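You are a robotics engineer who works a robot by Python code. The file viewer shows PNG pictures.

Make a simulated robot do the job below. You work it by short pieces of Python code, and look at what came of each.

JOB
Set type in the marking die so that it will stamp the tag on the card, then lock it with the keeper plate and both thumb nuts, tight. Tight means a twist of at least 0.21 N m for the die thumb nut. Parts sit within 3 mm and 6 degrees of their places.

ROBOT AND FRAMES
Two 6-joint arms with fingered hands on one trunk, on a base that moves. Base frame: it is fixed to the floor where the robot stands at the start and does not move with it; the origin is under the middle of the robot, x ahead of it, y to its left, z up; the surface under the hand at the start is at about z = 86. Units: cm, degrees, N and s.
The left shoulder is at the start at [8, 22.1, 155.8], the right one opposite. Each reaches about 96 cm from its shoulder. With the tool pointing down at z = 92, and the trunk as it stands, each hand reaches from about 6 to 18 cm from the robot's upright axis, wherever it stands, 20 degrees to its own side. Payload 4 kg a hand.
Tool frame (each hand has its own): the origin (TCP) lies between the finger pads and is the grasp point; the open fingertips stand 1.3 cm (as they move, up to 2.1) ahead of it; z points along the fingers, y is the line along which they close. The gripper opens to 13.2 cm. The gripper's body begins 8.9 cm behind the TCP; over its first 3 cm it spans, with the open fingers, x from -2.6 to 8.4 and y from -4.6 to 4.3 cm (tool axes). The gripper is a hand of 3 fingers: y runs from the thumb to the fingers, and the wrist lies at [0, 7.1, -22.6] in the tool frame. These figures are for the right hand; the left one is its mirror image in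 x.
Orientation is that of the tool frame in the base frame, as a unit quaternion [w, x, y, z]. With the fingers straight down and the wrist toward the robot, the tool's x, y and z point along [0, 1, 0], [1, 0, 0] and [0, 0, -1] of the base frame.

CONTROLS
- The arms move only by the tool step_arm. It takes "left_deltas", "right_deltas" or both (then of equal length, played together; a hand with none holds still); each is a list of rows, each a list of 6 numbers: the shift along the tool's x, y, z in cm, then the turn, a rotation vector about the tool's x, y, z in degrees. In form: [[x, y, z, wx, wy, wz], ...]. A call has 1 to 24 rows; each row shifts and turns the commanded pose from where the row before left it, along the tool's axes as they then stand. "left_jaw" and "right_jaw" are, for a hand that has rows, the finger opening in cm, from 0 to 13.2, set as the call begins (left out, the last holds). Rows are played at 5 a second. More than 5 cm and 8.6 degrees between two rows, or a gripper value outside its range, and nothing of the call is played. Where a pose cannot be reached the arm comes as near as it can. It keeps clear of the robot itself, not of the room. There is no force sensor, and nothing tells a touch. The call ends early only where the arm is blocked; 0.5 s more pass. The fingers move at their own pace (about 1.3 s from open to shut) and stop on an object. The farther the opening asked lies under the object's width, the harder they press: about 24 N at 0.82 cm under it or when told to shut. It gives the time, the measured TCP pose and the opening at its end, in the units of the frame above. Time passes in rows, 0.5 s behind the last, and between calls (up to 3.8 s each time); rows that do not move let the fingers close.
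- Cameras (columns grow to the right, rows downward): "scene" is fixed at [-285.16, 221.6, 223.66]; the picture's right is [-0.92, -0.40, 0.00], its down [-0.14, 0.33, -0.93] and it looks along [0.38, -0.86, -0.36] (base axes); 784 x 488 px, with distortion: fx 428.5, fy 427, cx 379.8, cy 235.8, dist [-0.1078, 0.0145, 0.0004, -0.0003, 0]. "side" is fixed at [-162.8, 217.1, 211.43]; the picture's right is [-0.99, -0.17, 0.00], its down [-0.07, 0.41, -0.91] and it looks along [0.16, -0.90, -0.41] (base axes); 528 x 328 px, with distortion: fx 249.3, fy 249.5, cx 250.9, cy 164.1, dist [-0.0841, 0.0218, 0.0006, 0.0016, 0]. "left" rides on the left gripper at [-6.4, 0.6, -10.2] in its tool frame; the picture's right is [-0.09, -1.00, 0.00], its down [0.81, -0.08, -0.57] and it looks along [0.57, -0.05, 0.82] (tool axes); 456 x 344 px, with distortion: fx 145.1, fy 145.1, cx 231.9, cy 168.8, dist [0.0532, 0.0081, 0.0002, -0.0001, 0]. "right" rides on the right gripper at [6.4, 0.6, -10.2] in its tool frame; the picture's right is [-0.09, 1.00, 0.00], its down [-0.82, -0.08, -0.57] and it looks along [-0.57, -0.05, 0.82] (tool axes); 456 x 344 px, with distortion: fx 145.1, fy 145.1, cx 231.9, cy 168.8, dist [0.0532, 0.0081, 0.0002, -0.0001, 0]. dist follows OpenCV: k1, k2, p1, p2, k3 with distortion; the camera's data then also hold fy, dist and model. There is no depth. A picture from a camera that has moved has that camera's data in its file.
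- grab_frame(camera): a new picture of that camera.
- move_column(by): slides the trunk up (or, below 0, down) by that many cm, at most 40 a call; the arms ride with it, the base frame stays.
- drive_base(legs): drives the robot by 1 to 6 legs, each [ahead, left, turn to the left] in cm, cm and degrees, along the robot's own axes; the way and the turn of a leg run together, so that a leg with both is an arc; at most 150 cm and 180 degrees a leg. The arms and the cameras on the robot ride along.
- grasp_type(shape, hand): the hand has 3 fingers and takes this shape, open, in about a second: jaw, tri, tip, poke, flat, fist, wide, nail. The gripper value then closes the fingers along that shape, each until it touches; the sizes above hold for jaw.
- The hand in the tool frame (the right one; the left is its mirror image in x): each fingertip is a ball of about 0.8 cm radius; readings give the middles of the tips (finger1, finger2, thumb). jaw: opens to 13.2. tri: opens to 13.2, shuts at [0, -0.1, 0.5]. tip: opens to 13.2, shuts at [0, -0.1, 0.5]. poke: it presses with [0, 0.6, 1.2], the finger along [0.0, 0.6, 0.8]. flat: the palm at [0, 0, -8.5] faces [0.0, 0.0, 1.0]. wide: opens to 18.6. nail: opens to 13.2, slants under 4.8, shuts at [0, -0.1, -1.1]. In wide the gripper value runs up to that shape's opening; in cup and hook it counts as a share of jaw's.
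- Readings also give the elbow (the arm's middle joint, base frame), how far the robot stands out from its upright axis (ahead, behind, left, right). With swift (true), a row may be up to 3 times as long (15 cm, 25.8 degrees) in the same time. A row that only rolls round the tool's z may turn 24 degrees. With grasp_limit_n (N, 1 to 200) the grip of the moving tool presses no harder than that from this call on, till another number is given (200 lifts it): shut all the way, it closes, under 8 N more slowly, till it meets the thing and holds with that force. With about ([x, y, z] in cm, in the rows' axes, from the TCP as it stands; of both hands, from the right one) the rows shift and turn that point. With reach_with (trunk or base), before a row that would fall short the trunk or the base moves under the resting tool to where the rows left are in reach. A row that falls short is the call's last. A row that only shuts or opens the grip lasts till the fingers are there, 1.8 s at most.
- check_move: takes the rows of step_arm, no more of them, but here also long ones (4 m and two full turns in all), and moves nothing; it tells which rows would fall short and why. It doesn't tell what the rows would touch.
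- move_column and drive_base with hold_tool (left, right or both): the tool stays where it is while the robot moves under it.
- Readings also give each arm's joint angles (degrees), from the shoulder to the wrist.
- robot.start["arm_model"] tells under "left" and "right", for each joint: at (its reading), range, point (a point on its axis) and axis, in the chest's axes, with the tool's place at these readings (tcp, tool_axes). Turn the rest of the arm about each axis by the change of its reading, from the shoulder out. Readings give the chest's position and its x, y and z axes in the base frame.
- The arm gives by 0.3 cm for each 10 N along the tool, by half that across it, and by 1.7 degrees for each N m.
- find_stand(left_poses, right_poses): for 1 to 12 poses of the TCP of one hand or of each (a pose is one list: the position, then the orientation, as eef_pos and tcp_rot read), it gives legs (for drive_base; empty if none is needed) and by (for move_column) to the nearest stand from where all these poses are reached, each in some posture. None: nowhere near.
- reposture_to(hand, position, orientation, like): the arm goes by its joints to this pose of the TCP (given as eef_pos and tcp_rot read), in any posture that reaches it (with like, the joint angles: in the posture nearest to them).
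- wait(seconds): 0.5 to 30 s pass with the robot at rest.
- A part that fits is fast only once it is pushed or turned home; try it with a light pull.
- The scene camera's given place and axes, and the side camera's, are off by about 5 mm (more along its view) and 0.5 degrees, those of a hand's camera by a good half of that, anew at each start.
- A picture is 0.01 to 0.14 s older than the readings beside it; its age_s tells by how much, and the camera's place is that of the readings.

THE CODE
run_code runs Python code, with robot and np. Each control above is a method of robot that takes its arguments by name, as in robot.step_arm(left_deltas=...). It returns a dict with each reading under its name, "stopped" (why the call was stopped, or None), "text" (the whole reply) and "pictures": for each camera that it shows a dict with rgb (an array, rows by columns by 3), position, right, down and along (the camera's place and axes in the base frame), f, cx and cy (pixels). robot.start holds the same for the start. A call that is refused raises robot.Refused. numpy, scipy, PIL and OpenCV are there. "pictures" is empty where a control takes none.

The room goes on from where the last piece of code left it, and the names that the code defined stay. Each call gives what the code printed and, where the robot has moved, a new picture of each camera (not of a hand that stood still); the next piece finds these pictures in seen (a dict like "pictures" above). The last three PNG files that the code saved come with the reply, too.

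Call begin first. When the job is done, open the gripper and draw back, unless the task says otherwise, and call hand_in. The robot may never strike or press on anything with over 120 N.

Request:
begin()

```text
The code runs in /workdir/runs/start0.
clock: 0.0
left_eef_pos: [28.44, 59.42, 94.01]
left_tcp_rot: [-0.001, 0.707, 0.707, -0.001]
left_finger_gap: 13.22
left_shape: jaw
left_fingertips: [[-1.18, 7.36, 0.53], [1.15, 7.39, 0.49], [0.04, -7.45, 0.44]]
left_joint angles: [53.9, 12.6, 0.0, 78.3, -34.3, -113.0, -61.3]
left_elbow: [15.09, 31.51, 120.03]
right_eef_pos: [59.98, -21.9, 94.39]
right_tcp_rot: [0.0, 0.707, 0.707, -0.001]
right_finger_gap: 13.18
right_shape: jaw
right_fingertips: [[1.2, 7.47, 0.43], [-1.2, 7.36, 0.53], [-0.01, -7.45, 0.37]]
right_joint angles: [0.0, 39.1, 0.0, 36.6, 0.0, -115.6, 0.0]
right_elbow: [34.69, -22.04, 128.98]
trunk travel left (down, up): [-81.1, 2.9]
robot x, y, heading: [-0.01, 0.4, 0.1]
stands out: [72.6, 29.0, 64.8, 29.1]
chest position: [0.44, 0.19, 155.86]
chest axes: [[1.0, 0.0, -0.0026], [0.0, 1.0, -0.0009], [0.0026, 0.0009, 1.0]]
at 0 s; pictures: scene, right, left, side
```

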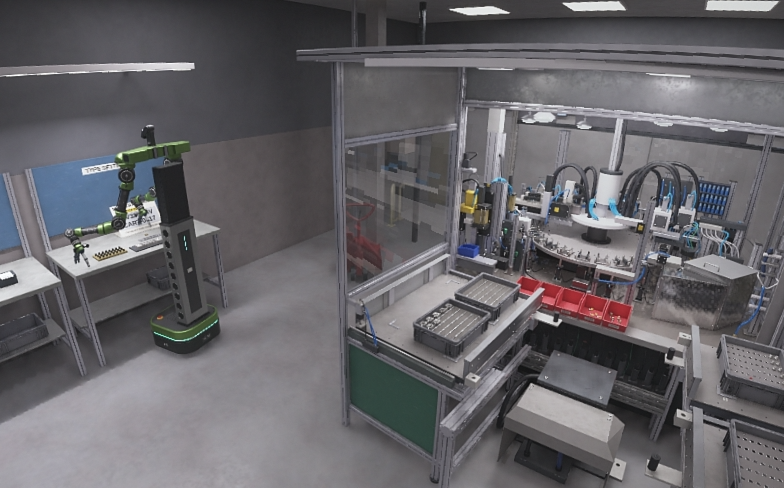

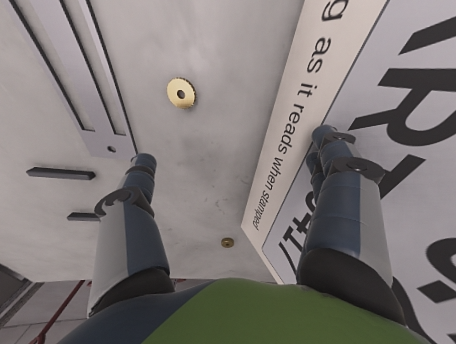

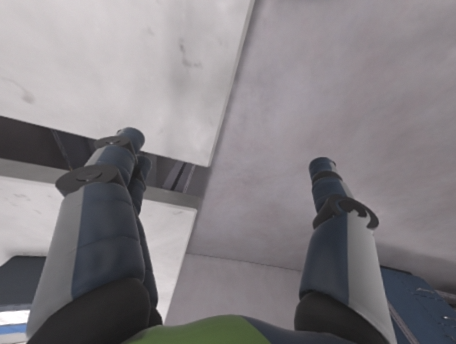

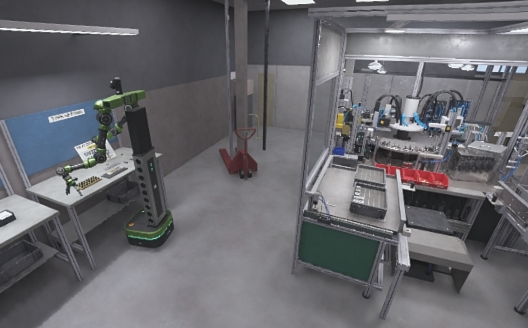

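```python
import cv2, json
from PIL import Image
S=robot.start
print(S.keys())
for k,v in S['pictures'].items():
    print(k,{a:(b if a!='rgb' else b.shape) for a,b in v.items()})
print(S['arm_model'])
def crop(img,x0,y0,x1,y1,s,name):
    c=img[y0:y1,x0:x1]
    c=cv2.resize(c,None,fx=s,fy=s,interpolation=cv2.INTER_CUBIC)
    Image.fromarray(c).save(name)
crop(S['pictures']['scene']['rgb'],40,150,240,300,5,'a.png')
crop(S['pictures']['side']['rgb'],30,120,160,220,7,'b.png')
crop(S['pictures']['right']['rgb'],0,0,456,344,2.5,'c.png')
```

```text
dict_keys(['stopped', 'text', 'clock', 'left_eef_pos', 'left_tcp_rot', 'left_finger_gap', 'left_shape', 'left_fingertips', 'left_joint angles', 'left_elbow', 'right_eef_pos', 'right_tcp_rot', 'right_finger_gap', 'right_shape', 'right_fingertips', 'right_joint angles', 'right_elbow', 'trunk travel left (down, up)', 'robot x, y, heading', 'stands out', 'chest position', 'chest axes', 'pictures', 'arm_model'])
scene {'position': array([-285.16,  221.6 ,  223.66]), 'right': array([-0.9152, -0.403 ,  0.    ]), 'down': array([-0.1436,  0.3262, -0.9343]), 'along': array([ 0.3766, -0.8551, -0.3564]), 'f': 428.5, 'cx': 379.8, 'cy': 235.8, 'fy': 427.0, 'dist': array([-0.1078,  0.0145,  0.0004, -0.0003,  0.    ]), 'model': 'radial', 'age_s': 0.06, 'rgb': (488, 784, 3)}
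right {'position': array([ 60.6 , -15.61, 104.44]), 'right': array([ 9.956e-01, -9.400e-02,  6.000e-04]), 'down': array([-0.0772, -0.8141,  0.5756]), 'along': array([-0.0537, -0.5731, -0.8178]), 'f': 145.1, 'cx': 231.9, 'cy': 168.8, 'fy': 145.1, 'dist': array([ 0.0532,  0.0081,  0.0002, -0.0001,  0.    ]), 'model': 'radial', 'age_s': 0.023, 'rgb': (344, 456, 3)}
left {'position': array([ 29.14,  53.09, 104.15]), 'right': array([-9.958e-01, -9.160e-02,  9.000e-04]), 'down': array([-0.0744,  0.8144,  0.5754]), 'along': array([-0.0535,  0.573 , -0.8179]), 'f': 145.1, 'cx': 231.9, 'cy': 168.8, 'fy': 145.1, 'dist': array([ 0.0532,  0.0081,  0.0002, -0.0001,  0.    ]), 'model': 'radial', 'age_s': 0.053, 'rgb': (344, 456, 3)}
side {'position': array([-162.8 ,  217.1 ,  211.43]), 'right': array([-0.9852, -0.1712,  0.    ]), 'down': array([-0.071 ,  0.4084, -0.91  ]), 'along': array([ 0.1558, -0.8966, -0.4145]), 'f': 249.3, 'cx': 250.9, 'cy': 164.1, 'fy': 249.5, 'dist': array([-0.0841,  0.0218,  0.0006,  0.0016,  0.    ]), 'model': 'radial', 'age_s': 0.081, 'rgb': (328, 528, 3)}
{'left': {'at': [53.85, 12.59, 0.0, 78.31, -34.25, -112.99, -61.29], 'range': [[-107.0, 107.0], [-66.0, 124.0], [0.0, 0.0], [2.0, 147.0], [-164.0, 164.0], [-115.0, 115.0], [-172.0, 172.0]], 'point': [[7.57, 21.94, 10.41], [7.6, 21.95, 0.05], [9.07, 23.94, -10.92], [14.7, 31.57, -35.69], [21.2, 40.46, -39.29], [34.91, 59.24, -38.87], [30.43, 59.24, -44.25]], 'axis': [[-0.0026, -0.0009, 1.0], [0.8075, -0.5898, 0.0016], [0.0, 0.0, 0.0], [0.8075, -0.5898, 0.0016], [-0.5897, -0.8074, -0.0181], [0.6742, -0.4798, -0.5614], [0.6396, -0.0007, 0.7687]], 'slides': [False, False, False, False, False, False, False], 'tcp': [27.93, 59.26, -61.46], 'tool_axes': [[0.0, 1.0, 0.0009], [1.0, 0.0, 0.0041], [0.0041, 0.0009, -1.0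]]}, 'right': {'at': [0.0, 39.11, 0.0, 36.59, -0.01, -115.62, 0.0], 'range': [[-107.0, 107.0], [-66.0, 124.0], [0.0, 0.0], [2.0, 147.0], [-164.0, 164.0], [-115.0, 115.0], [-172.0, 172.0]], 'point': [[7.57, -22.23, 10.38], [7.6, -22.22, 0.01], [14.72, -22.21, -8.7], [34.27, -22.2, -26.62], [43.95, -22.19, -32.98], [66.5, -22.19, -38.66], [62.02, -22.18, -44.04]], 'axis': [[0.0026, 0.0009, -1.0], [0.0, -1.0, -0.0009], [0.0, 0.0, 0.0], [0.0, -1.0, -0.0009], [0.9696, 0.0002, -0.2445], [0.0, -1.0, -0.0008], [-0.6398, 0.0006, -0.7686]], 'slides': [False, False, False, False, False, False, False], 'tcp': [59.52, -22.17, -61.25], 'tool_axes': [[0.0, 1.0, 0.0008], [1.0, 0.0, 0.0039], [0.0039, 0.0008, -1.0]]}}
at 0 s; pictures: a.png, b.png, c.png
```

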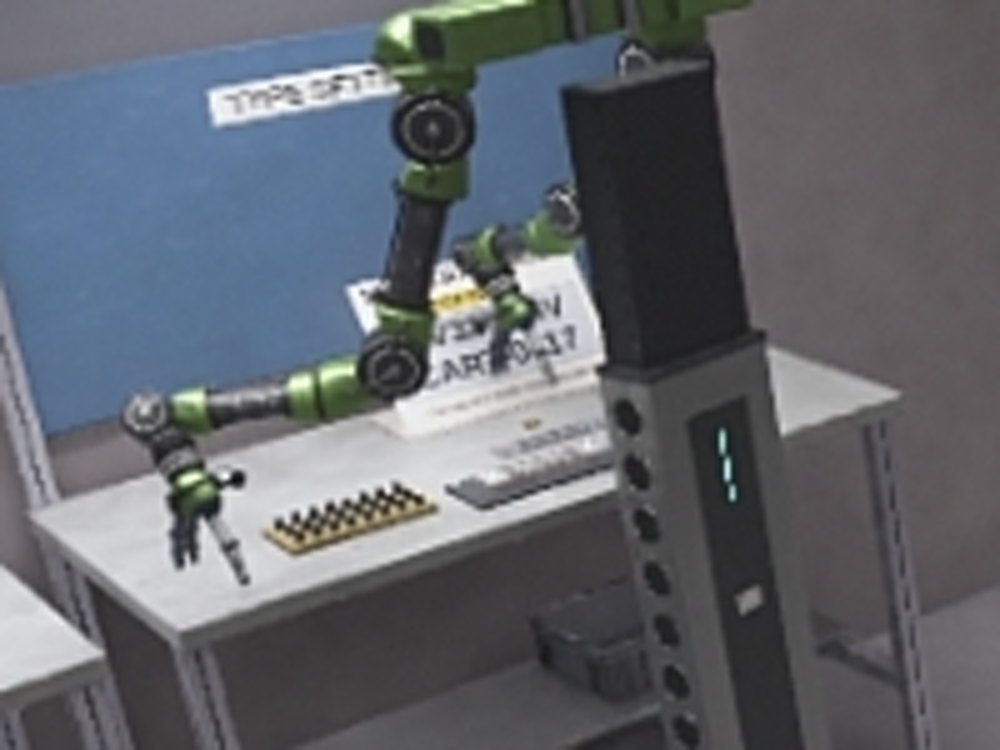

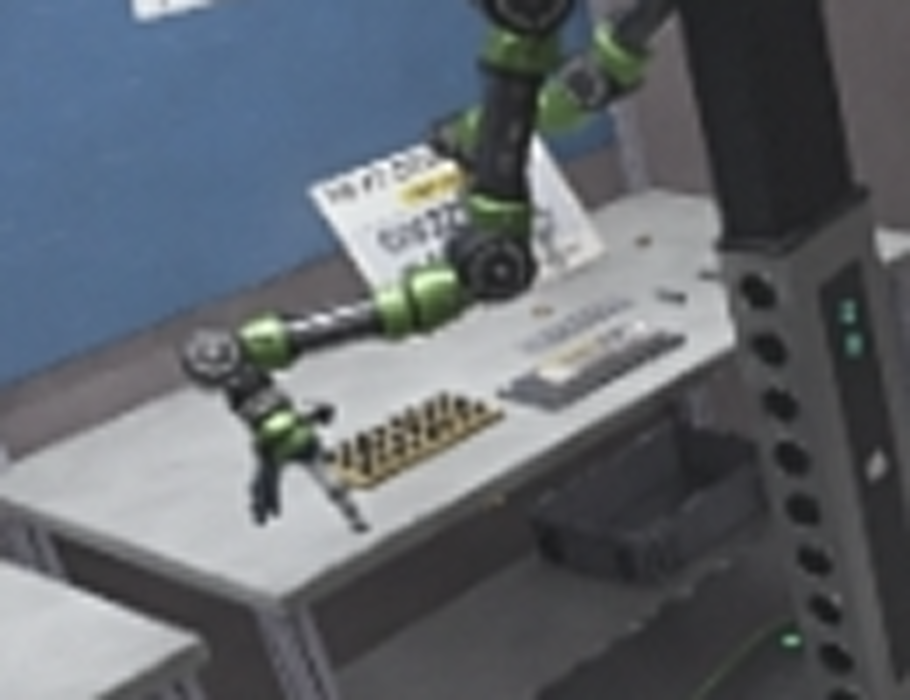

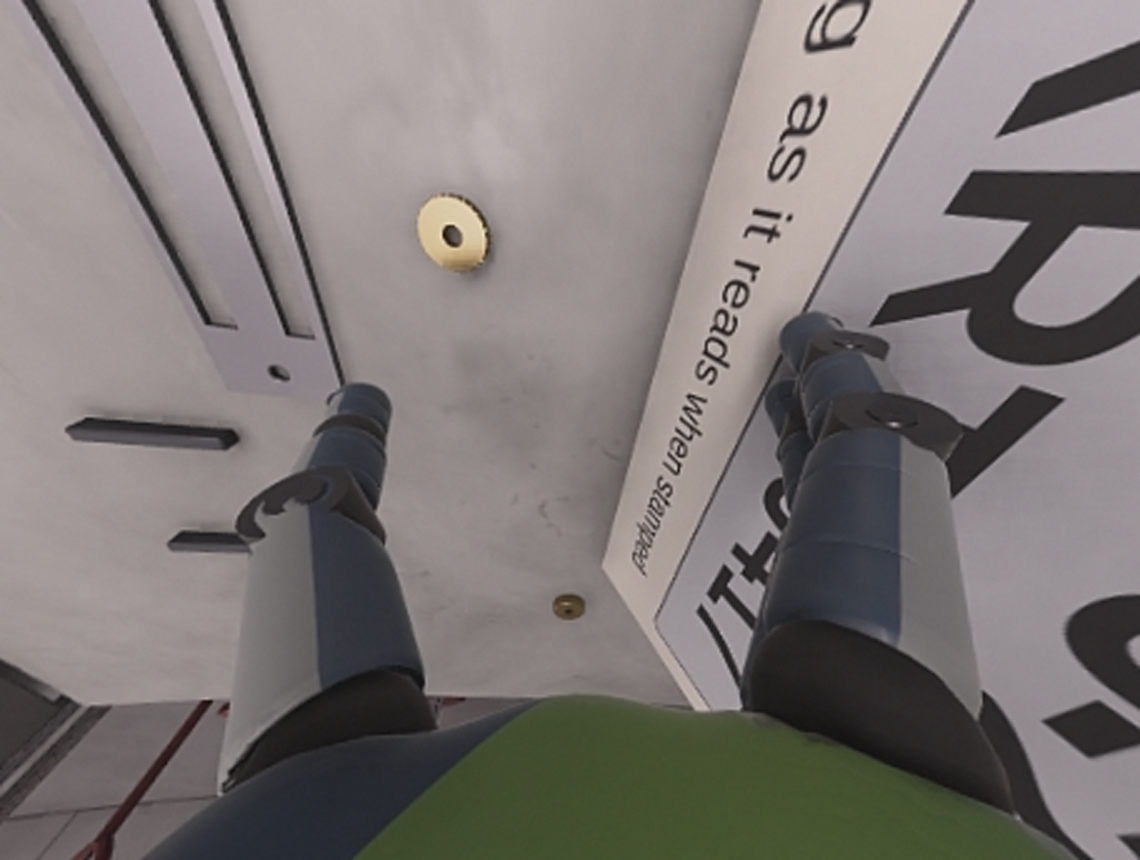

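```python
from scipy.spatial.transform import Rotation as Rot
ST={'r':S}
def q2R(q): return Rot.from_quat([q[1],q[2],q[3],q[0]]).as_matrix()
def R2q(R):
    q=Rot.from_matrix(R).as_quat(); return [q[3],q[0],q[1],q[2]]
def pose(h):
    r=ST['r']; return np.array(r[h+'_eef_pos'],float), q2R(r[h+'_tcp_rot'])
R0=np.array([[0,1,0],[1,0,0],[0,0,-1.]]).T
def Rz(a): return Rot.from_euler('z',a,degrees=True).as_matrix()
def Rx(a): return Rot.from_euler('x',a,degrees=True).as_matrix()
def Ry(a): return Rot.from_euler('y',a,degrees=True).as_matrix()
def upd(r):
    if 'left_eef_pos' in r: ST['r']=r
    if r.get('stopped'): print('STOPPED:',r['stopped'])
    return r
def rows_between(p0,Ra,p1,Rb,step=4.0,ang=8.0,n=None):
    rv=Rot.from_matrix(Ra.T@Rb).as_rotvec()
    a=np.degrees(np.linalg.norm(rv)); d=np.linalg.norm(p1-p0)
    if n is None: n=max(1,int(np.ceil(d/step)),int(np.ceil(a/ang)))
    rows=[];R=Ra.copy()
    for i in range(n):
        rows.append(list(R.T@(p1-p0)/n)+list(np.degrees(rv)/n))
        R=R@Rot.from_rotvec(rv/n).as_matrix()
    return [[float(x) for x in r] for r in rows]
def play(h,rows,jaw=None,**kw):
    r=None
    for i in range(0,len(rows),24):
        a={h+'_deltas':rows[i:i+24]}
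        if jaw is not None: a[h+'_jaw']=float(jaw)
        r=upd(robot.step_arm(**a,**kw))
        if r.get('stopped'): break
    return r
def show(h):
    r=ST['r']; p,R=pose(h)
    print(h,'pos',p,'q',r[h+'_tcp_rot'],'gap',r[h+'_finger_gap'],'J',r[h+'_joint angles'],'t',r['clock'])
def goto(h,p,R=None,jaw=None,step=4.0,ang=8.0,v=True,**kw):
    p0,Ra=pose(h)
    if R is None: R=Ra
    r=play(h,rows_between(p0,Ra,np.array(p,float),R,step,ang),jaw,**kw)
    if v: show(h)
    return r
def check(h,p,R):
    p0,Ra=pose(h)
    rows=rows_between(p0,Ra,np.array(p,float),R,n=12)
    return robot.check_move(**{h+'_deltas':rows})['text']
def grab(c):
    r=robot.grab_frame(camera=c); return r['pictures'][c]
def K(c): return np.array([[c['f'],0,c['cx']],[0,c['fy'],c['cy']],[0,0,1]])
def CR(c): return np.array([c['right'],c['down'],c['along']])
def proj(c,P):
    P=np.asarray(P,float); X=(P-c['position'])@CR(c).T
    x=X[...,0]/X[...,2]; y=X[...,1]/X[...,2]; r2=x*x+y*y; k=c['dist']
    f=1+k[0]*r2+k[1]*r2*r2
    xd=x*f+2*k[2]*x*y+k[3]*(r2+2*x*x); yd=y*f+k[2]*(r2+2*y*y)+2*k[3]*x*y
    uv=np.stack([c['f']*xd+c['cx'],c['fy']*yd+c['cy']],-1)
    uv[X[...,2]<=0]=-1e4
    return uv
def ray(c,u,v):
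    p=cv2.undistortPointsIter(np.array([[[u,v]]],float),K(c),np.array(c['dist']),None,None,(3,50,1e-9))[0,0]
    d=CR(c).T@np.array([p[0],p[1],1]); return d/np.linalg.norm(d)
def onz(c,u,v,z):
    d=ray(c,u,v); return c['position']+d*(z-c['position'][2])/d[2]
def tri(obs):
    A=np.zeros((3,3));b=np.zeros(3)
    for c,u,v in obs:
        d=ray(c,u,v);M=np.eye(3)-np.outer(d,d);A+=M;b+=M@c['position']
    P=np.linalg.solve(A,b)
    return P,[np.round(proj(c,P)-[u,v],1) for c,u,v in obs]
def ortho(c,x0,x1,y0,y1,z,s=30,name=None,grid=True,gs=2):
    # picture: up=+x, right=-y
    xs=x1-(np.arange(int((x1-x0)*s))+.5)/s; ys=y1-(np.arange(int((y1-y0)*s))+.5)/s
    X,Y=np.meshgrid(xs,ys,indexing='ij')
    uv=proj(c,np.stack([X,Y,np.full_like(X,z)],-1)).astype(np.float32)
    im=cv2.remap(c['rgb'],uv[...,0],uv[...,1],cv2.INTER_CUBIC)
    if grid:
        for x in range(int(np.ceil(x0)),int(x1)+1):
            if x%gs==0:
                r=int((x1-x)*s); cv2.line(im,(0,r),(12,r),(255,0,0),1); cv2.putText(im,str(x),(14,r+4),0,0.4,(255,0,0),1)
        for y in range(int(np.ceil(y0)),int(y1)+1):
            if y%gs==0:
                r=int((y1-y)*s); cv2.line(im,(r,0),(r,12),(255,0,0),1); cv2.putText(im,str(y),(r-8,24),0,0.4,(255,0,0),1)
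    if name: Image.fromarray(im).save(name)
    return im
def big(c,name,s=2.5,box=None):
    if box is None: box=(0,0,c['rgb'].shape[1],c['rgb'].shape[0])
    crop(c['rgb'],*box,s,name)
c0=S['pictures']['right']
for n,(u,v) in dict(nut1=(181,93),nut2=(227,242),hole=(111,149),bar1a=(27,172),bar1b=(95,175),bar2=(68,216),cardc=(241,227)).items(): print(n,onz(c0,u,v,86.3))
print(check('right',[48,-15,106],R0))
goto('right',[56,-21.9,104],R0)
goto('right',[48,-10,106],R0)
V1=grab('right'); big(V1,'a.png')
```

```text
nut1 [ 54.792629   -17.63699802  86.3       ]
nut2 [ 56.3251994  -48.88858544  86.3       ]
hole [ 43.51315961 -23.53714379  86.3       ]
bar1a [ 30.85114792 -26.15502931  86.3       ]
bar1b [ 38.86556367 -27.51159836  86.3       ]
bar2 [ 28.99978569 -35.88907002  86.3       ]
cardc [ 59.90739541 -43.40871418  86.3       ]
right hand would fall short: row 1, 2, 3, 4, 5, 6, 7, 8, 9, 10, 11, 12 (row 1: joint 5 at its end (1 is at the shoulder); short by 1.5 cm and 0.0 degrees; no clear posture reaches the last pose from here; it does with the base 45.0 cm ahead and 0.0 to the left; with reach_with the robot looks for a place from which the rows are in reach)
right fingertips at the last pose, as now bent (base frame): [[55.2, -14.1, 105.5], [55.2, -16.5, 105.5], [40.3, -15.3, 105.6]]
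right pos [ 60.03 -21.87  94.4 ] q [0.0, 0.707, 0.707, -0.001] gap 13.18 J [0.0, 39.4, 0.0, 36.1, 0.0, -115.5, 0.1] t 0.7
right pos [ 59.98 -21.85  94.27] q [0.0, 0.707, 0.707, -0.001] gap 13.18 J [-0.1, 39.1, 0.0, 36.6, 0.0, -115.7, 0.2] t 1.4
at 1 s; pictures: scene, side, a.png
```

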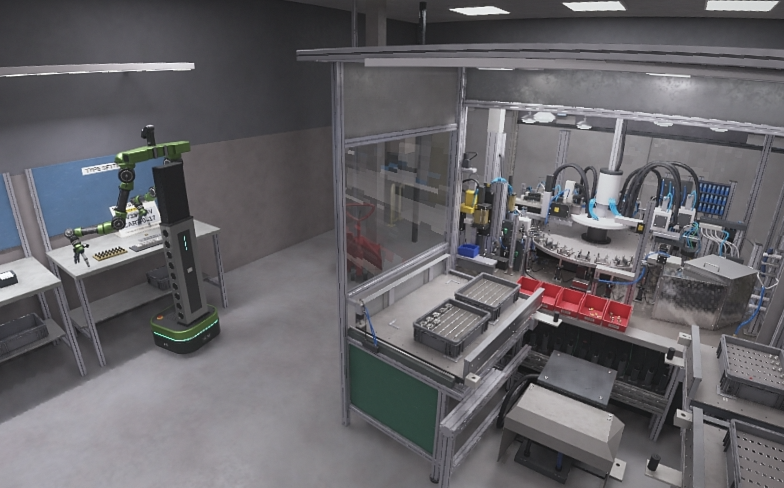

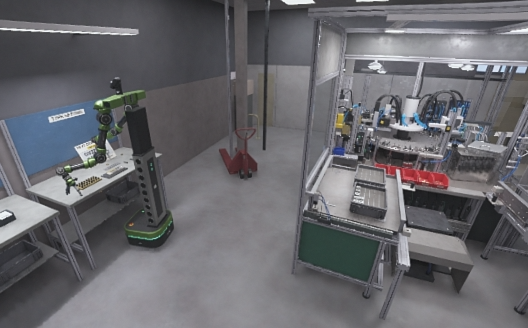

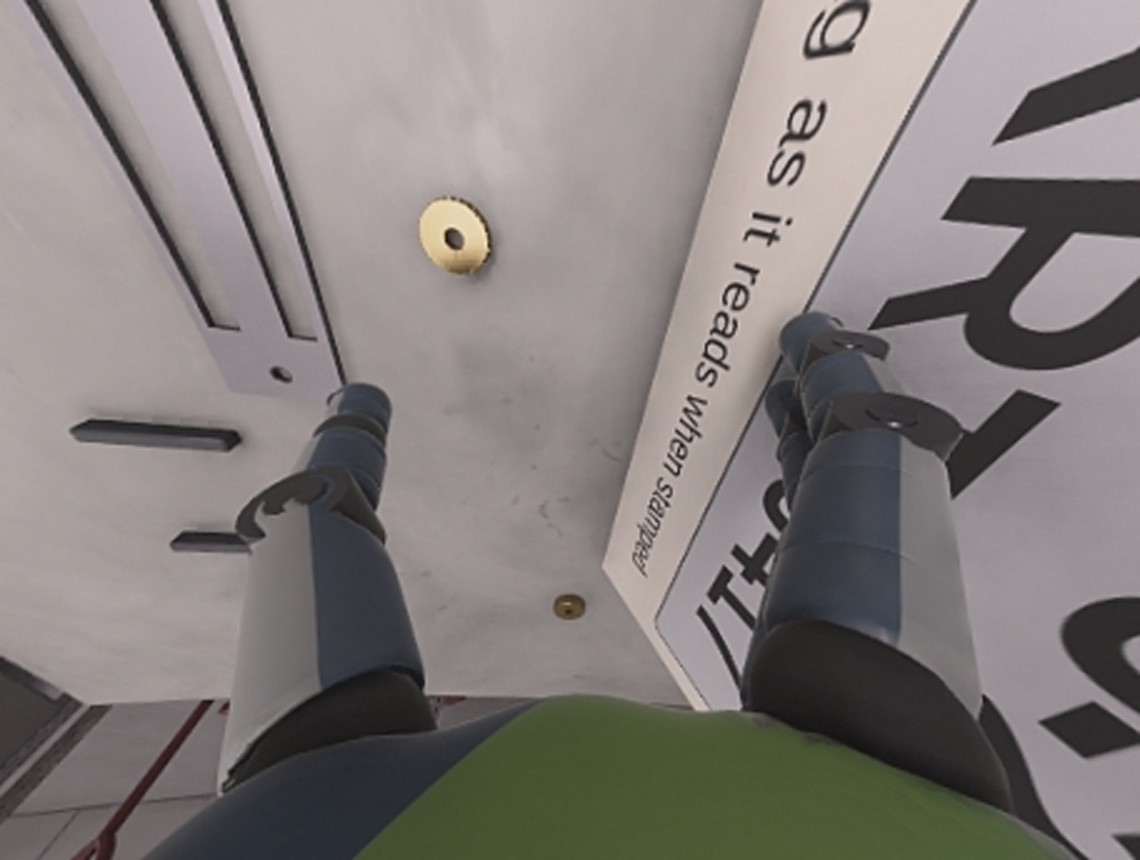

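```python
from scipy.optimize import least_squares
AM=S['arm_model']
def fk(h,J,allp=False):
    m=AM[h]; R=np.eye(3); t=np.zeros(3); pts=[]
    for i in range(7):
        pts.append(R@np.array(m['point'][i])+t)
        a=np.array(m['axis'][i])
        if np.linalg.norm(a)<.5: continue
        a=a/np.linalg.norm(a); Ri=Rot.from_rotvec(a*np.radians(J[i]-m['at'][i])).as_matrix(); p=np.array(m['point'][i])
        t=R@(p-Ri@p)+t; R=R@Ri
    r=ST['r']; C=np.array(r['chest axes']).T; cp=np.array(r['chest position'])
    P=C@(R@np.array(m['tcp'])+t)+cp; RR=C@R@np.array(m['tool_axes']).T
    if allp: return P,RR,[C@p+cp for p in pts]
    return P,RR
IDX=[0,1,3,4,5,6]
def ik(h,p,R,J0=None,dz=0,dxy=(0,0)):
    p=np.array(p,float)-[dxy[0],dxy[1],dz]
    if J0 is None: J0=ST['r'][h+'_joint angles']
    rg=np.array(AM[h]['range'])[IDX]
    def f(x):
        J=np.zeros(7);J[IDX]=x;P,RR=fk(h,J)
        return np.r_[P-p,30*Rot.from_matrix(R.T@RR).as_rotvec()]
    x0=np.clip(np.array(J0)[IDX],rg[:,0]+.01,rg[:,1]-.01)
    s=least_squares(f,x0,bounds=(rg[:,0],rg[:,1]),max_nfev=60)
    J=np.zeros(7);J[IDX]=s.x
    return np.round(J,0),round(float(np.linalg.norm(s.fun)),2)
print(fk('right',ST['r']['right_joint angles']))
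def RY(a): return Rz(a)@R0
np.set_printoptions(suppress=True,precision=2,linewidth=160)
for p in ([40,-10,92],[40,15,92],[40,-10,105],[55,-20,92]):
    print(p)
    for sg in (1,-1):
        J=None
        for a in range(0,300,30):
            J,e=ik('right',p,RY(sg*a),J); print('  ',sg*a,J,e)
```

```text
(array([ 59.76450462, -21.96244987,  94.48044983]), array([[ 9.73725052e-04,  1.00001051e+00, -9.55292340e-05],
       [ 9.99997888e-01, -9.68474697e-04, -2.17472375e-03],
       [-2.17480634e-03, -9.34181749e-05, -1.00000934e+00]]))
[40, -10, 92]
   0 [ -19.    2.    0.   82.   13. -115.   22.] 5.45
   30 [ -21.    2.    0.   81.   -6. -115.  -10.] 6.16
   60 [ -26.    1.    0.   86.  -24. -115.  -40.] 3.22
   90 [ -31.   -1.    0.   91.  -36. -109.  -65.] 0.0
   120 [-33.  -7.   0.  97. -40. -92. -88.] 0.0
   150 [ -31.  -12.    0.  102.  -36.  -72. -113.] 0.0
   180 [ -26.  -16.    0.  105.  -20.  -54. -148.] 0.0
   210 [ -30.  -18.    0.  106.  -10.  -47. -172.] 4.93
   240 [ -46.  -24.    0.  105.  -20.  -38. -172.] 14.71
   270 [ -62.  -34.    0.  105.  -34.  -25. -172.] 22.95
   0 [ -19.    2.    0.   82.   13. -115.   22.] 5.45
   -30 [ -13.    1.    0.   88.   29. -115.   50.] 1.35
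   -60 [  -9.   -3.    0.   93.   38. -103.   74.] 0.0
   -90 [ -9.  -9.   0.  99.  40. -85.  97.] 0.0
   -120 [-12. -14.   0. 103.  32. -64. 124.] 0.0
   -150 [-18. -16.   0. 106.  10. -50. 165.] 0.0
   -180 [ -6. -19.   0. 106.  13. -45. 172.] 8.71
   -210 [ 11. -27.   0. 105.  25. -33. 172.] 18.0
   -240 [ 29. -39.   0. 107.  38. -23. 172.] 25.5
   -270 [107. -66.   0.  85. 123. -42.  48.] 21.67
[40, 15, 92]
   0 [ -43.   28.    0.   52.   28. -109.   46.] 0.0
   30 [ -47.   32.    0.   44.   12. -115.   18.] 0.0
   60 [ -51.   33.    0.   42.   -7. -115.  -10.] 0.16
   90 [ -54.   29.    0.   49.  -24. -111.  -38.] 0.0
   120 [ -57.   23.    0.   59.  -36. -101.  -64.] 0.0
   150 [-57.  16.   0.  69. -40. -85. -89.] 0.0
   180 [ -56.   11.    0.   77.  -35.  -67. -116.] 0.0
   210 [ -52.    7.    0.   82.  -18.  -52. -151.] 0.0
   240 [ -56.    5.    0.   82.  -10.  -47. -172.] 6.53
   270 [ -66.    1.    0.   78.  -23.  -34. -172.] 18.13
   0 [ -43.   28.    0.   52.   28. -109.   46.] 0.0
   -30 [-41.  21.   0.  62.  38. -97.  71.] 0.0
   -60 [-41.  15.   0.  72.  40. -80.  96.] 0.0
   -90 [-43.   9.   0.  79.  32. -62. 125.] 0.0
   -120 [-47.   6.   0.  83.  11. -50. 163.] 0.0
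   -150 [-39.   4.   0.  82.  13. -44. 172.] 9.88
   -180 [-30.   0.   0.  75.  29. -27. 172.] 21.06
   -210 [-57.  16.   0.  69. 140.  85.  91.] 0.0
   -240 [-57.  23.   0.  59. 144. 101. 116.] 0.0
   -270 [-54.  29.   0.  49. 156. 111. 142.] 0.0
[40, -10, 105]
   0 [ -17.   55.    0.    2.   12. -115.   17.] 17.49
   30 [ -22.   55.    0.    2.   -5. -115.   -8.] 17.33
   60 [ -27.   55.    0.    2.  -21. -113.  -31.] 18.13
   90 [ -32.   54.    0.    2.  -34. -104.  -53.] 19.95
   120 [-35.  53.   0.   2. -42. -91. -73.] 22.49
   150 [-35.  53.   0.   2. -44. -75. -97.] 25.34
   180 [ -29.   54.    0.    2.  -30.  -56. -135.] 27.74
   210 [ -27.   54.    0.    2.  -10.  -47. -172.] 28.86
   240 [ -38.   49.    0.    2.  -22.  -41. -172.] 32.51
   270 [  -7.   53.    0.    2. -136.   85.  -98.] 23.55
   0 [ -17.   55.    0.    2.   12. -115.   17.] 17.49
   -30 [ -12.   55.    0.    2.   27. -110.   39.] 18.71
   -60 [  -8.   54.    0.    2.   38. -100.   60.] 20.83
   -90 [ -6.  53.   0.   2.  44. -86.  81.] 23.54
   -120 [ -8.  53.   0.   2.  42. -68. 108.] 26.35
   -150 [-16.  54.   0.   2.  15. -50. 157.] 28.24
   -180 [-10.  52.   0.   2.  14. -46. 172.] 29.87
   -210 [  1.  46.   0.   2.  28. -36. 172.] 34.43
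   -240 [-35.  53.   0.   2. 138.  91. 107.] 22.49
   -270 [-32.  54.   0.   2. 146. 104. 127.] 19.95
[55, -20, 92]
   0 [  -2.   32.    0.   43.    2. -115.    2.] 1.43
   30 [  -6.   28.    0.   51.  -17. -115.  -26.] 0.63
   60 [  -9.   22.    0.   61.  -32. -108.  -54.] 0.0
   90 [-11.  16.   0.  70. -39. -94. -79.] 0.0
   120 [ -11.   10.    0.   78.  -39.  -76. -104.] 0.0
   150 [  -8.    5.    0.   84.  -27.  -59. -134.] 0.0
   180 [  -4.    3.    0.   86.   -6.  -50. -172.] 1.11
   210 [ -16.    0.    0.   85.  -16.  -42. -172.] 13.0
   240 [ -24.   -5.    0.   76.  -35.  -20. -172.] 23.51
   270 [   6.   15.    0.   71. -140.   91.  -97.] 0.0
   0 [  -2.   32.    0.   43.    2. -115.    2.] 1.43
   -30 [   2.   27.    0.   53.   20. -115.   31.] 0.24
   -60 [   5.   21.    0.   62.   33. -106.   58.] 0.0
   -90 [  6.  15.   0.  71.  40. -91.  83.] 0.0
   -120 [  5.   9.   0.  79.  38. -73. 108.] 0.0
   -150 [  2.   4.   0.  85.  24. -56. 140.] 0.0
   -180 [  1.   3.   0.  86.   7. -49. 172.] 3.1
   -210 [ 13.  -1.   0.  84.  19. -40. 172.] 14.85
   -240 [ 19.  -4.   0.  71.  40. -13. 172.] 24.96
   -270 [-11.  16.   0.  70. 141.  94. 101.] 0.0
at 1 s; pictures: none, as the robot has not moved
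```

```python
print(onz(c0,304,0,86),onz(c0,241,227,86))
def chk(h,p,R):
    p0,Ra=pose(h); J=None; out=[]
    rv=Rot.from_matrix(Ra.T@R).as_rotvec(); worst=0
    for t in np.linspace(0,1,9)[1:]:
        J,e=ik(h,p0+(np.array(p)-p0)*t,Ra@Rot.from_rotvec(rv*t).as_matrix(),J); worst=max(worst,e)
    return J,worst
Ra=Ry(-25)@R0
print(chk('right',[53,-20,99],Ra)); print(check('right',[53,-20,99],Ra))
```

```text
[ 66.83 -12.32  86.  ] [ 59.9  -43.87  86.  ]
(array([  -3.,    5.,    0.,   96.,    1., -115.,    3.]), 2.74)
right hand would fall short: row 1, 2, 3, 4, 5, 6, 7, 8, 9, 10, 11, 12 (row 1: joint 5 at its end (1 is at the shoulder); short by 0.8 cm and 2.0 degrees; no clear posture reaches the last pose from here; it does with the base -7.1 cm ahead and 7.1 to the left; it does with the tool turned by [10.0, -11.0, 4.0] degrees about the base axes; with reach_with the robot looks for a place from which the rows are in reach)
right fingertips at the last pose, as now bent (base frame): [[59.9, -19.1, 101.9], [59.9, -21.5, 101.9], [46.4, -20.3, 95.7]]
at 1 s; pictures: scene, side
```

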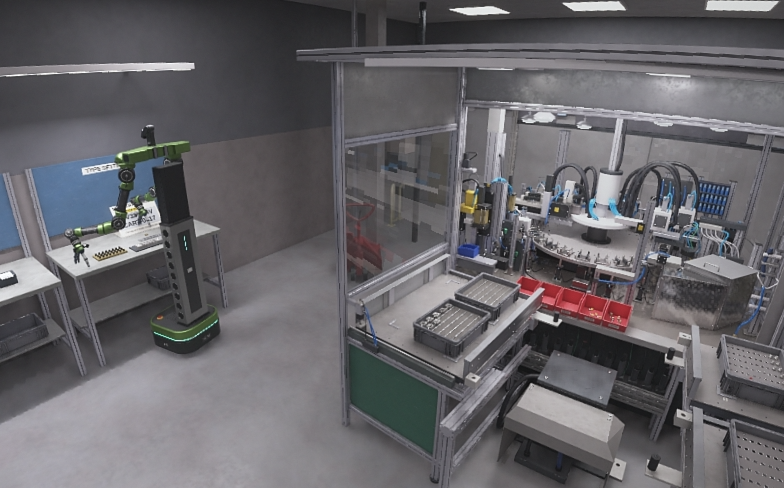

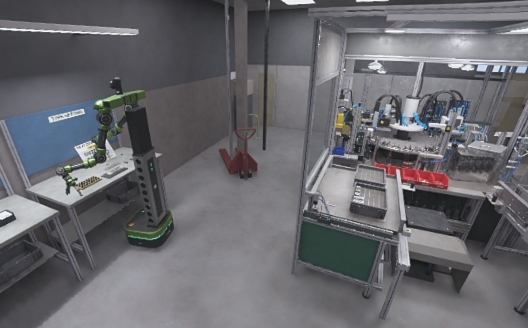

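```python
def jpath(h,J1,n=14):
    J0=np.array(ST['r'][h+'_joint angles'],float)
    p0,Ra=pose(h); pf,Rf=fk(h,J0)
    W=[]
    for t in np.linspace(0,1,n+1)[1:]:
        P,R=fk(h,J0+(np.array(J1)-J0)*t); R=Rot.from_matrix(R).as_matrix()
        W.append((P+(p0-pf)*(1-t),R))
    return W
def wrows(h,W,step=4.5,ang=8.3):
    p,R=pose(h); rows=[]
    for P,RR in W:
        rows+=rows_between(p,R,np.array(P,float),RR,step,ang); p,R=np.array(P,float),RR
    return rows
J1,e=ik('right',[45,-15,103],RY(90),[-20,10,0,80,-39,-100,-70]);print(J1,e)
J1,e=ik('right',[45,-15,103],Ry(-20)@RY(90),[-20,10,0,80,-39,-100,-70]);print(J1,e)
W=jpath('right',J1,16)
for P,R in W: print(P,R[:,2])
print(robot.check_move(right_deltas=wrows('right',W)[:24])['text'])
```

```text
[ -20.    2.    0.  105.  -42. -115.  -86.] 0.88
[ -26.   -8.    0.  114.  -46. -104.  -70.] 0.0
[ 59.96 -20.89  93.73] [ 0.04 -0.   -1.  ]
[ 59.78 -19.93  93.35] [ 0.08  0.   -1.  ]
[ 59.46 -19.01  93.12] [ 0.12  0.01 -0.99]
[ 58.99 -18.12  93.03] [ 0.15  0.02 -0.99]
[ 58.38 -17.29  93.09] [ 0.18  0.02 -0.98]
[ 57.64 -16.53  93.29] [ 0.21  0.03 -0.98]
[ 56.76 -15.85  93.63] [ 0.23  0.04 -0.97]
[ 55.77 -15.26  94.11] [ 0.25  0.04 -0.97]
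[ 54.66 -14.78  94.72] [ 0.26  0.05 -0.96]
[ 53.46 -14.41  95.47] [ 0.28  0.05 -0.96]
[ 52.17 -14.17  96.36] [ 0.29  0.05 -0.96]
[ 50.81 -14.06  97.38] [ 0.3   0.04 -0.95]
[ 49.39 -14.08  98.53] [ 0.31  0.03 -0.95]
[ 47.91 -14.24  99.82] [ 0.32  0.02 -0.95]
[ 46.4  -14.55 101.25] [ 0.33  0.01 -0.95]
[ 44.87 -15.   102.81] [ 0.34 -0.01 -0.94]
every row is in reach
right fingertips at the last pose, as now bent (base frame): [[43.8, -7.9, 102.2], [46.1, -7.9, 103.0], [45.1, -22.8, 102.8]]
at 1 s; pictures: scene, side
```

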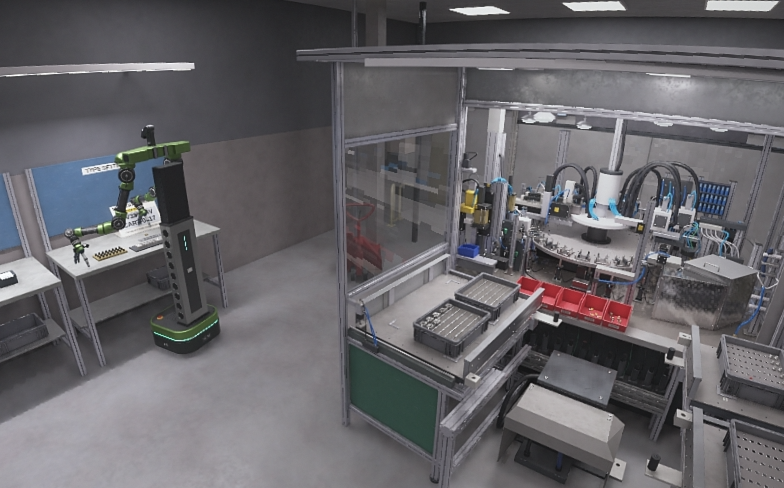

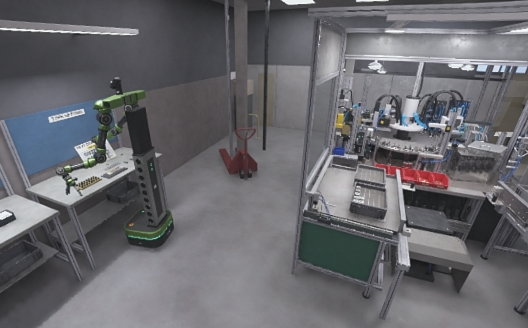

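```python
play('right',[[0]*6]*3,jaw=7)
play('right',wrows('right',W)); show('right')
play('right',[[0]*6]*3,jaw=13.2)
V1=grab('right'); big(V1,'a.png')
```

```text
right pos [ 44.69 -15.4  103.34] q [0.17, -0.004, 0.985, -0.003] gap 6.95 J [-25.5, -8.4, 0.0, 115.5, -45.9, -104.6, -71.0] t 8.4
at 10 s; pictures: scene, right, side, a.png
```

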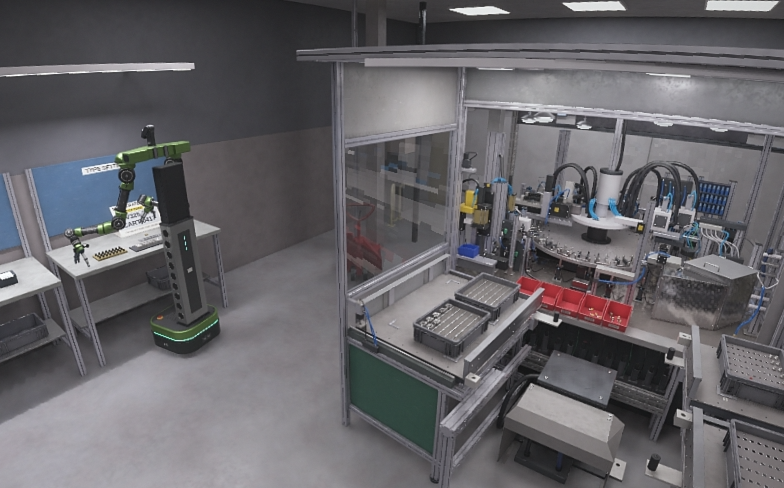

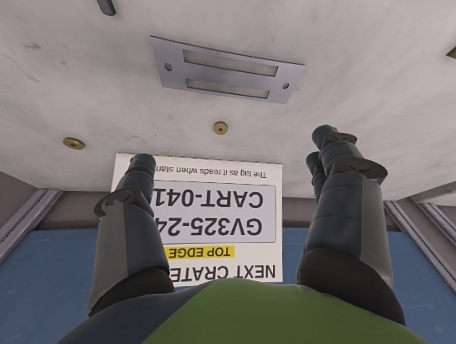

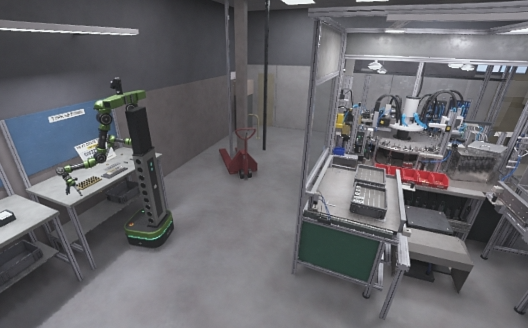

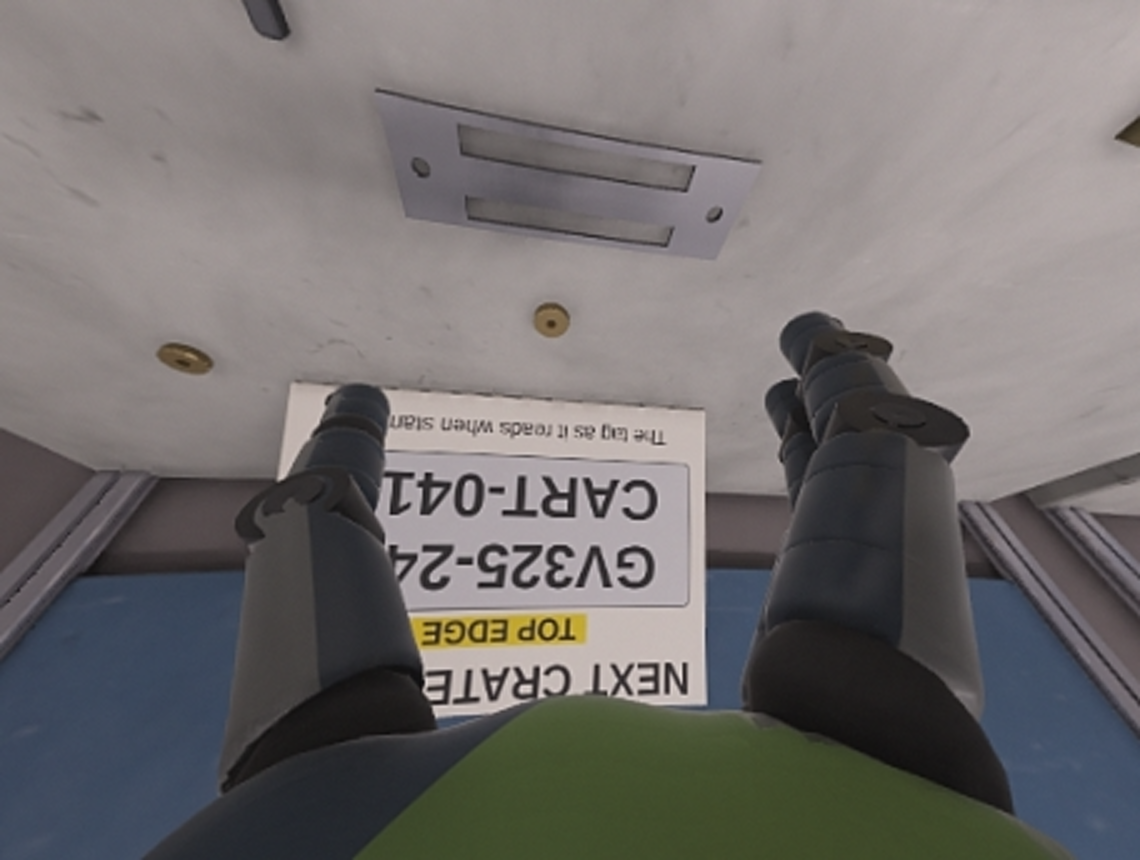

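```python
def bigr(c,name,s=2.5,box=None):
    im=c['rgb']
    if box: im=im[box[1]:box[3],box[0]:box[2]]
    Image.fromarray(cv2.resize(np.ascontiguousarray(im[::-1,::-1]),None,fx=s,fy=s,interpolation=cv2.INTER_CUBIC)).save(name)
print(chk('right',[47,-25,101],Ry(-20)@RY(88)))
goto('right',[47,-25,101],Ry(-20)@RY(88))
V2=grab('right'); bigr(V2,'a.png')
for p,R in (([36,-8,102],Ry(-10)@RY(130)),([36,-8,102],RY(140)),([36,-8,102],RY(170)),([38,-8,102],Ry(10)@RY(170))):
    print(chk('right',p,R))
```

```text
(array([ -7.,  -9.,   0., 112., -42., -91., -79.]), 0)
right pos [ 47.07 -24.59 100.85] q [0.173, 0.013, 0.985, 0.004] gap 13.13 J [-7.9, -9.5, 0.0, 112.4, -41.9, -90.7, -78.4] t 10.9
(array([-45., -16.,   0., 120., -47., -98., -92.]), 0)
(array([ -39.,  -13.,    0.,  119.,  -39.,  -96., -109.]), 0)
(array([ -36.,  -18.,    0.,  123.,  -28.,  -77., -135.]), 0)
(array([ -29.,  -10.,    0.,  118.,  -20.,  -85., -144.]), 0)
at 11 s; pictures: scene, right, side, a.png
```

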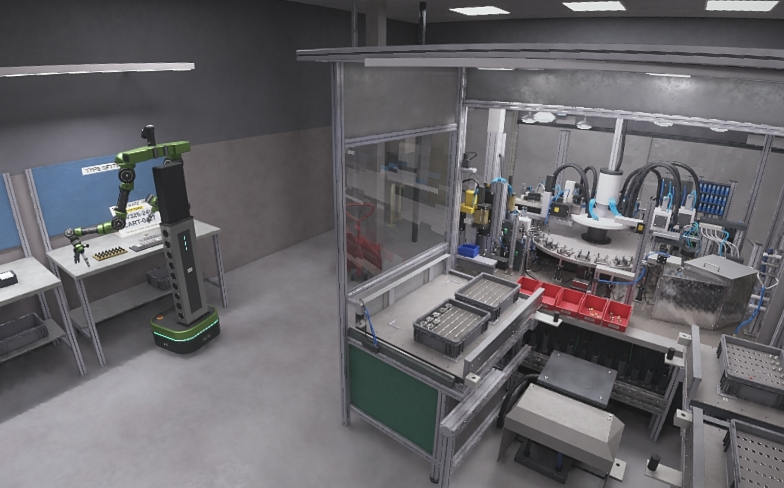

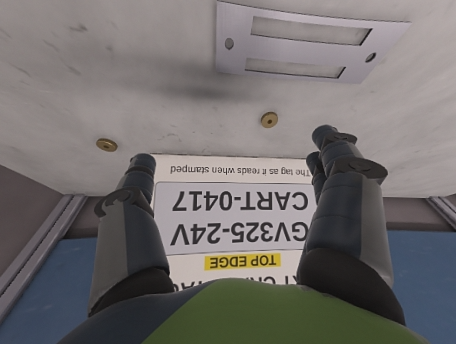

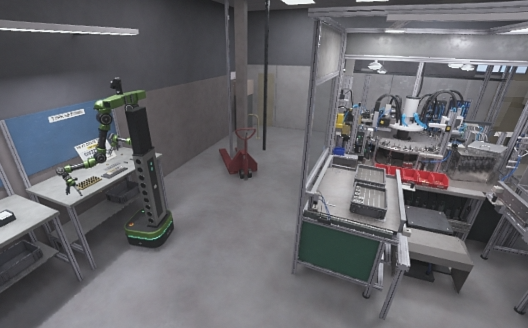

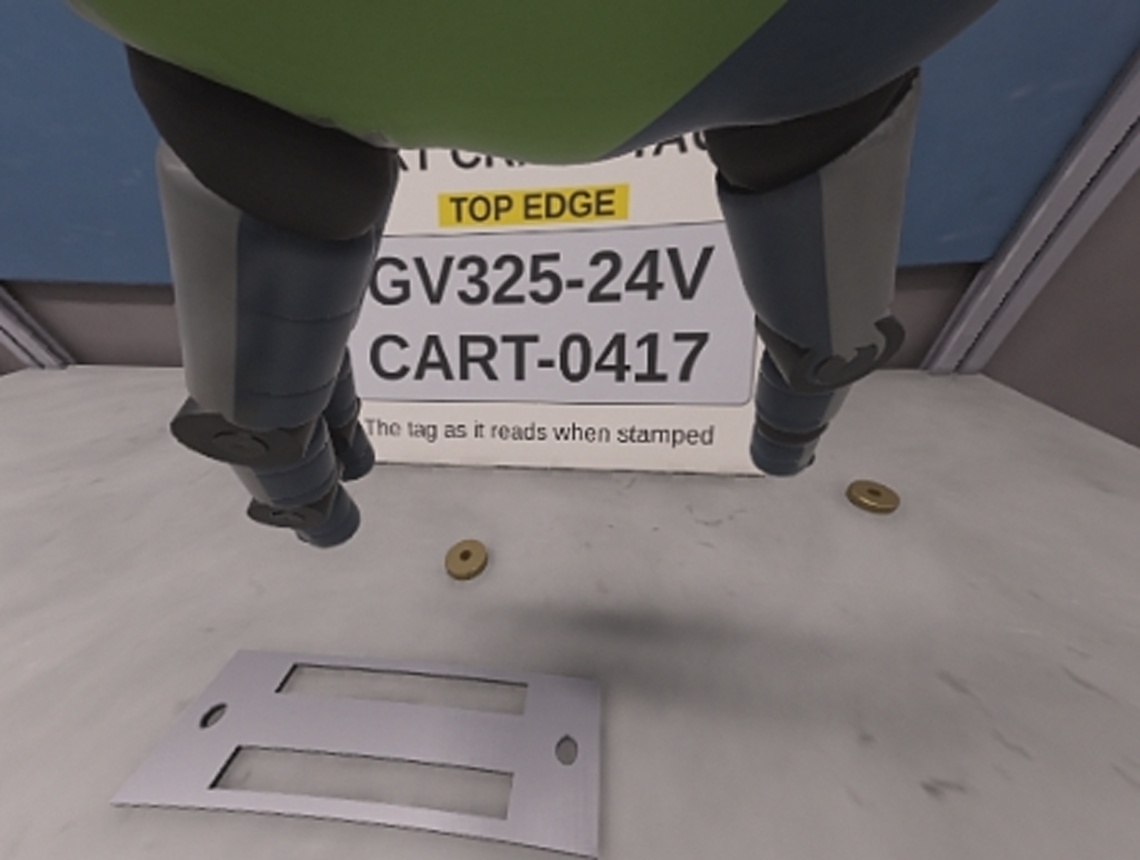

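```python
goto('right',[36,-8,102],RY(170))
V3=grab('right'); big(V3,'a.png'); ortho(V3,18,62,-32,32,87,s=20,name='b.png');
```

```text
right pos [ 36.16  -7.86 101.79] q [-0.002, -0.642, 0.767, -0.004] gap 13.13 J [-36.3, -17.8, 0.0, 123.2, -29.0, -77.2, -134.3] t 13.5
at 14 s; pictures: scene, right, side, a.png, b.png
```

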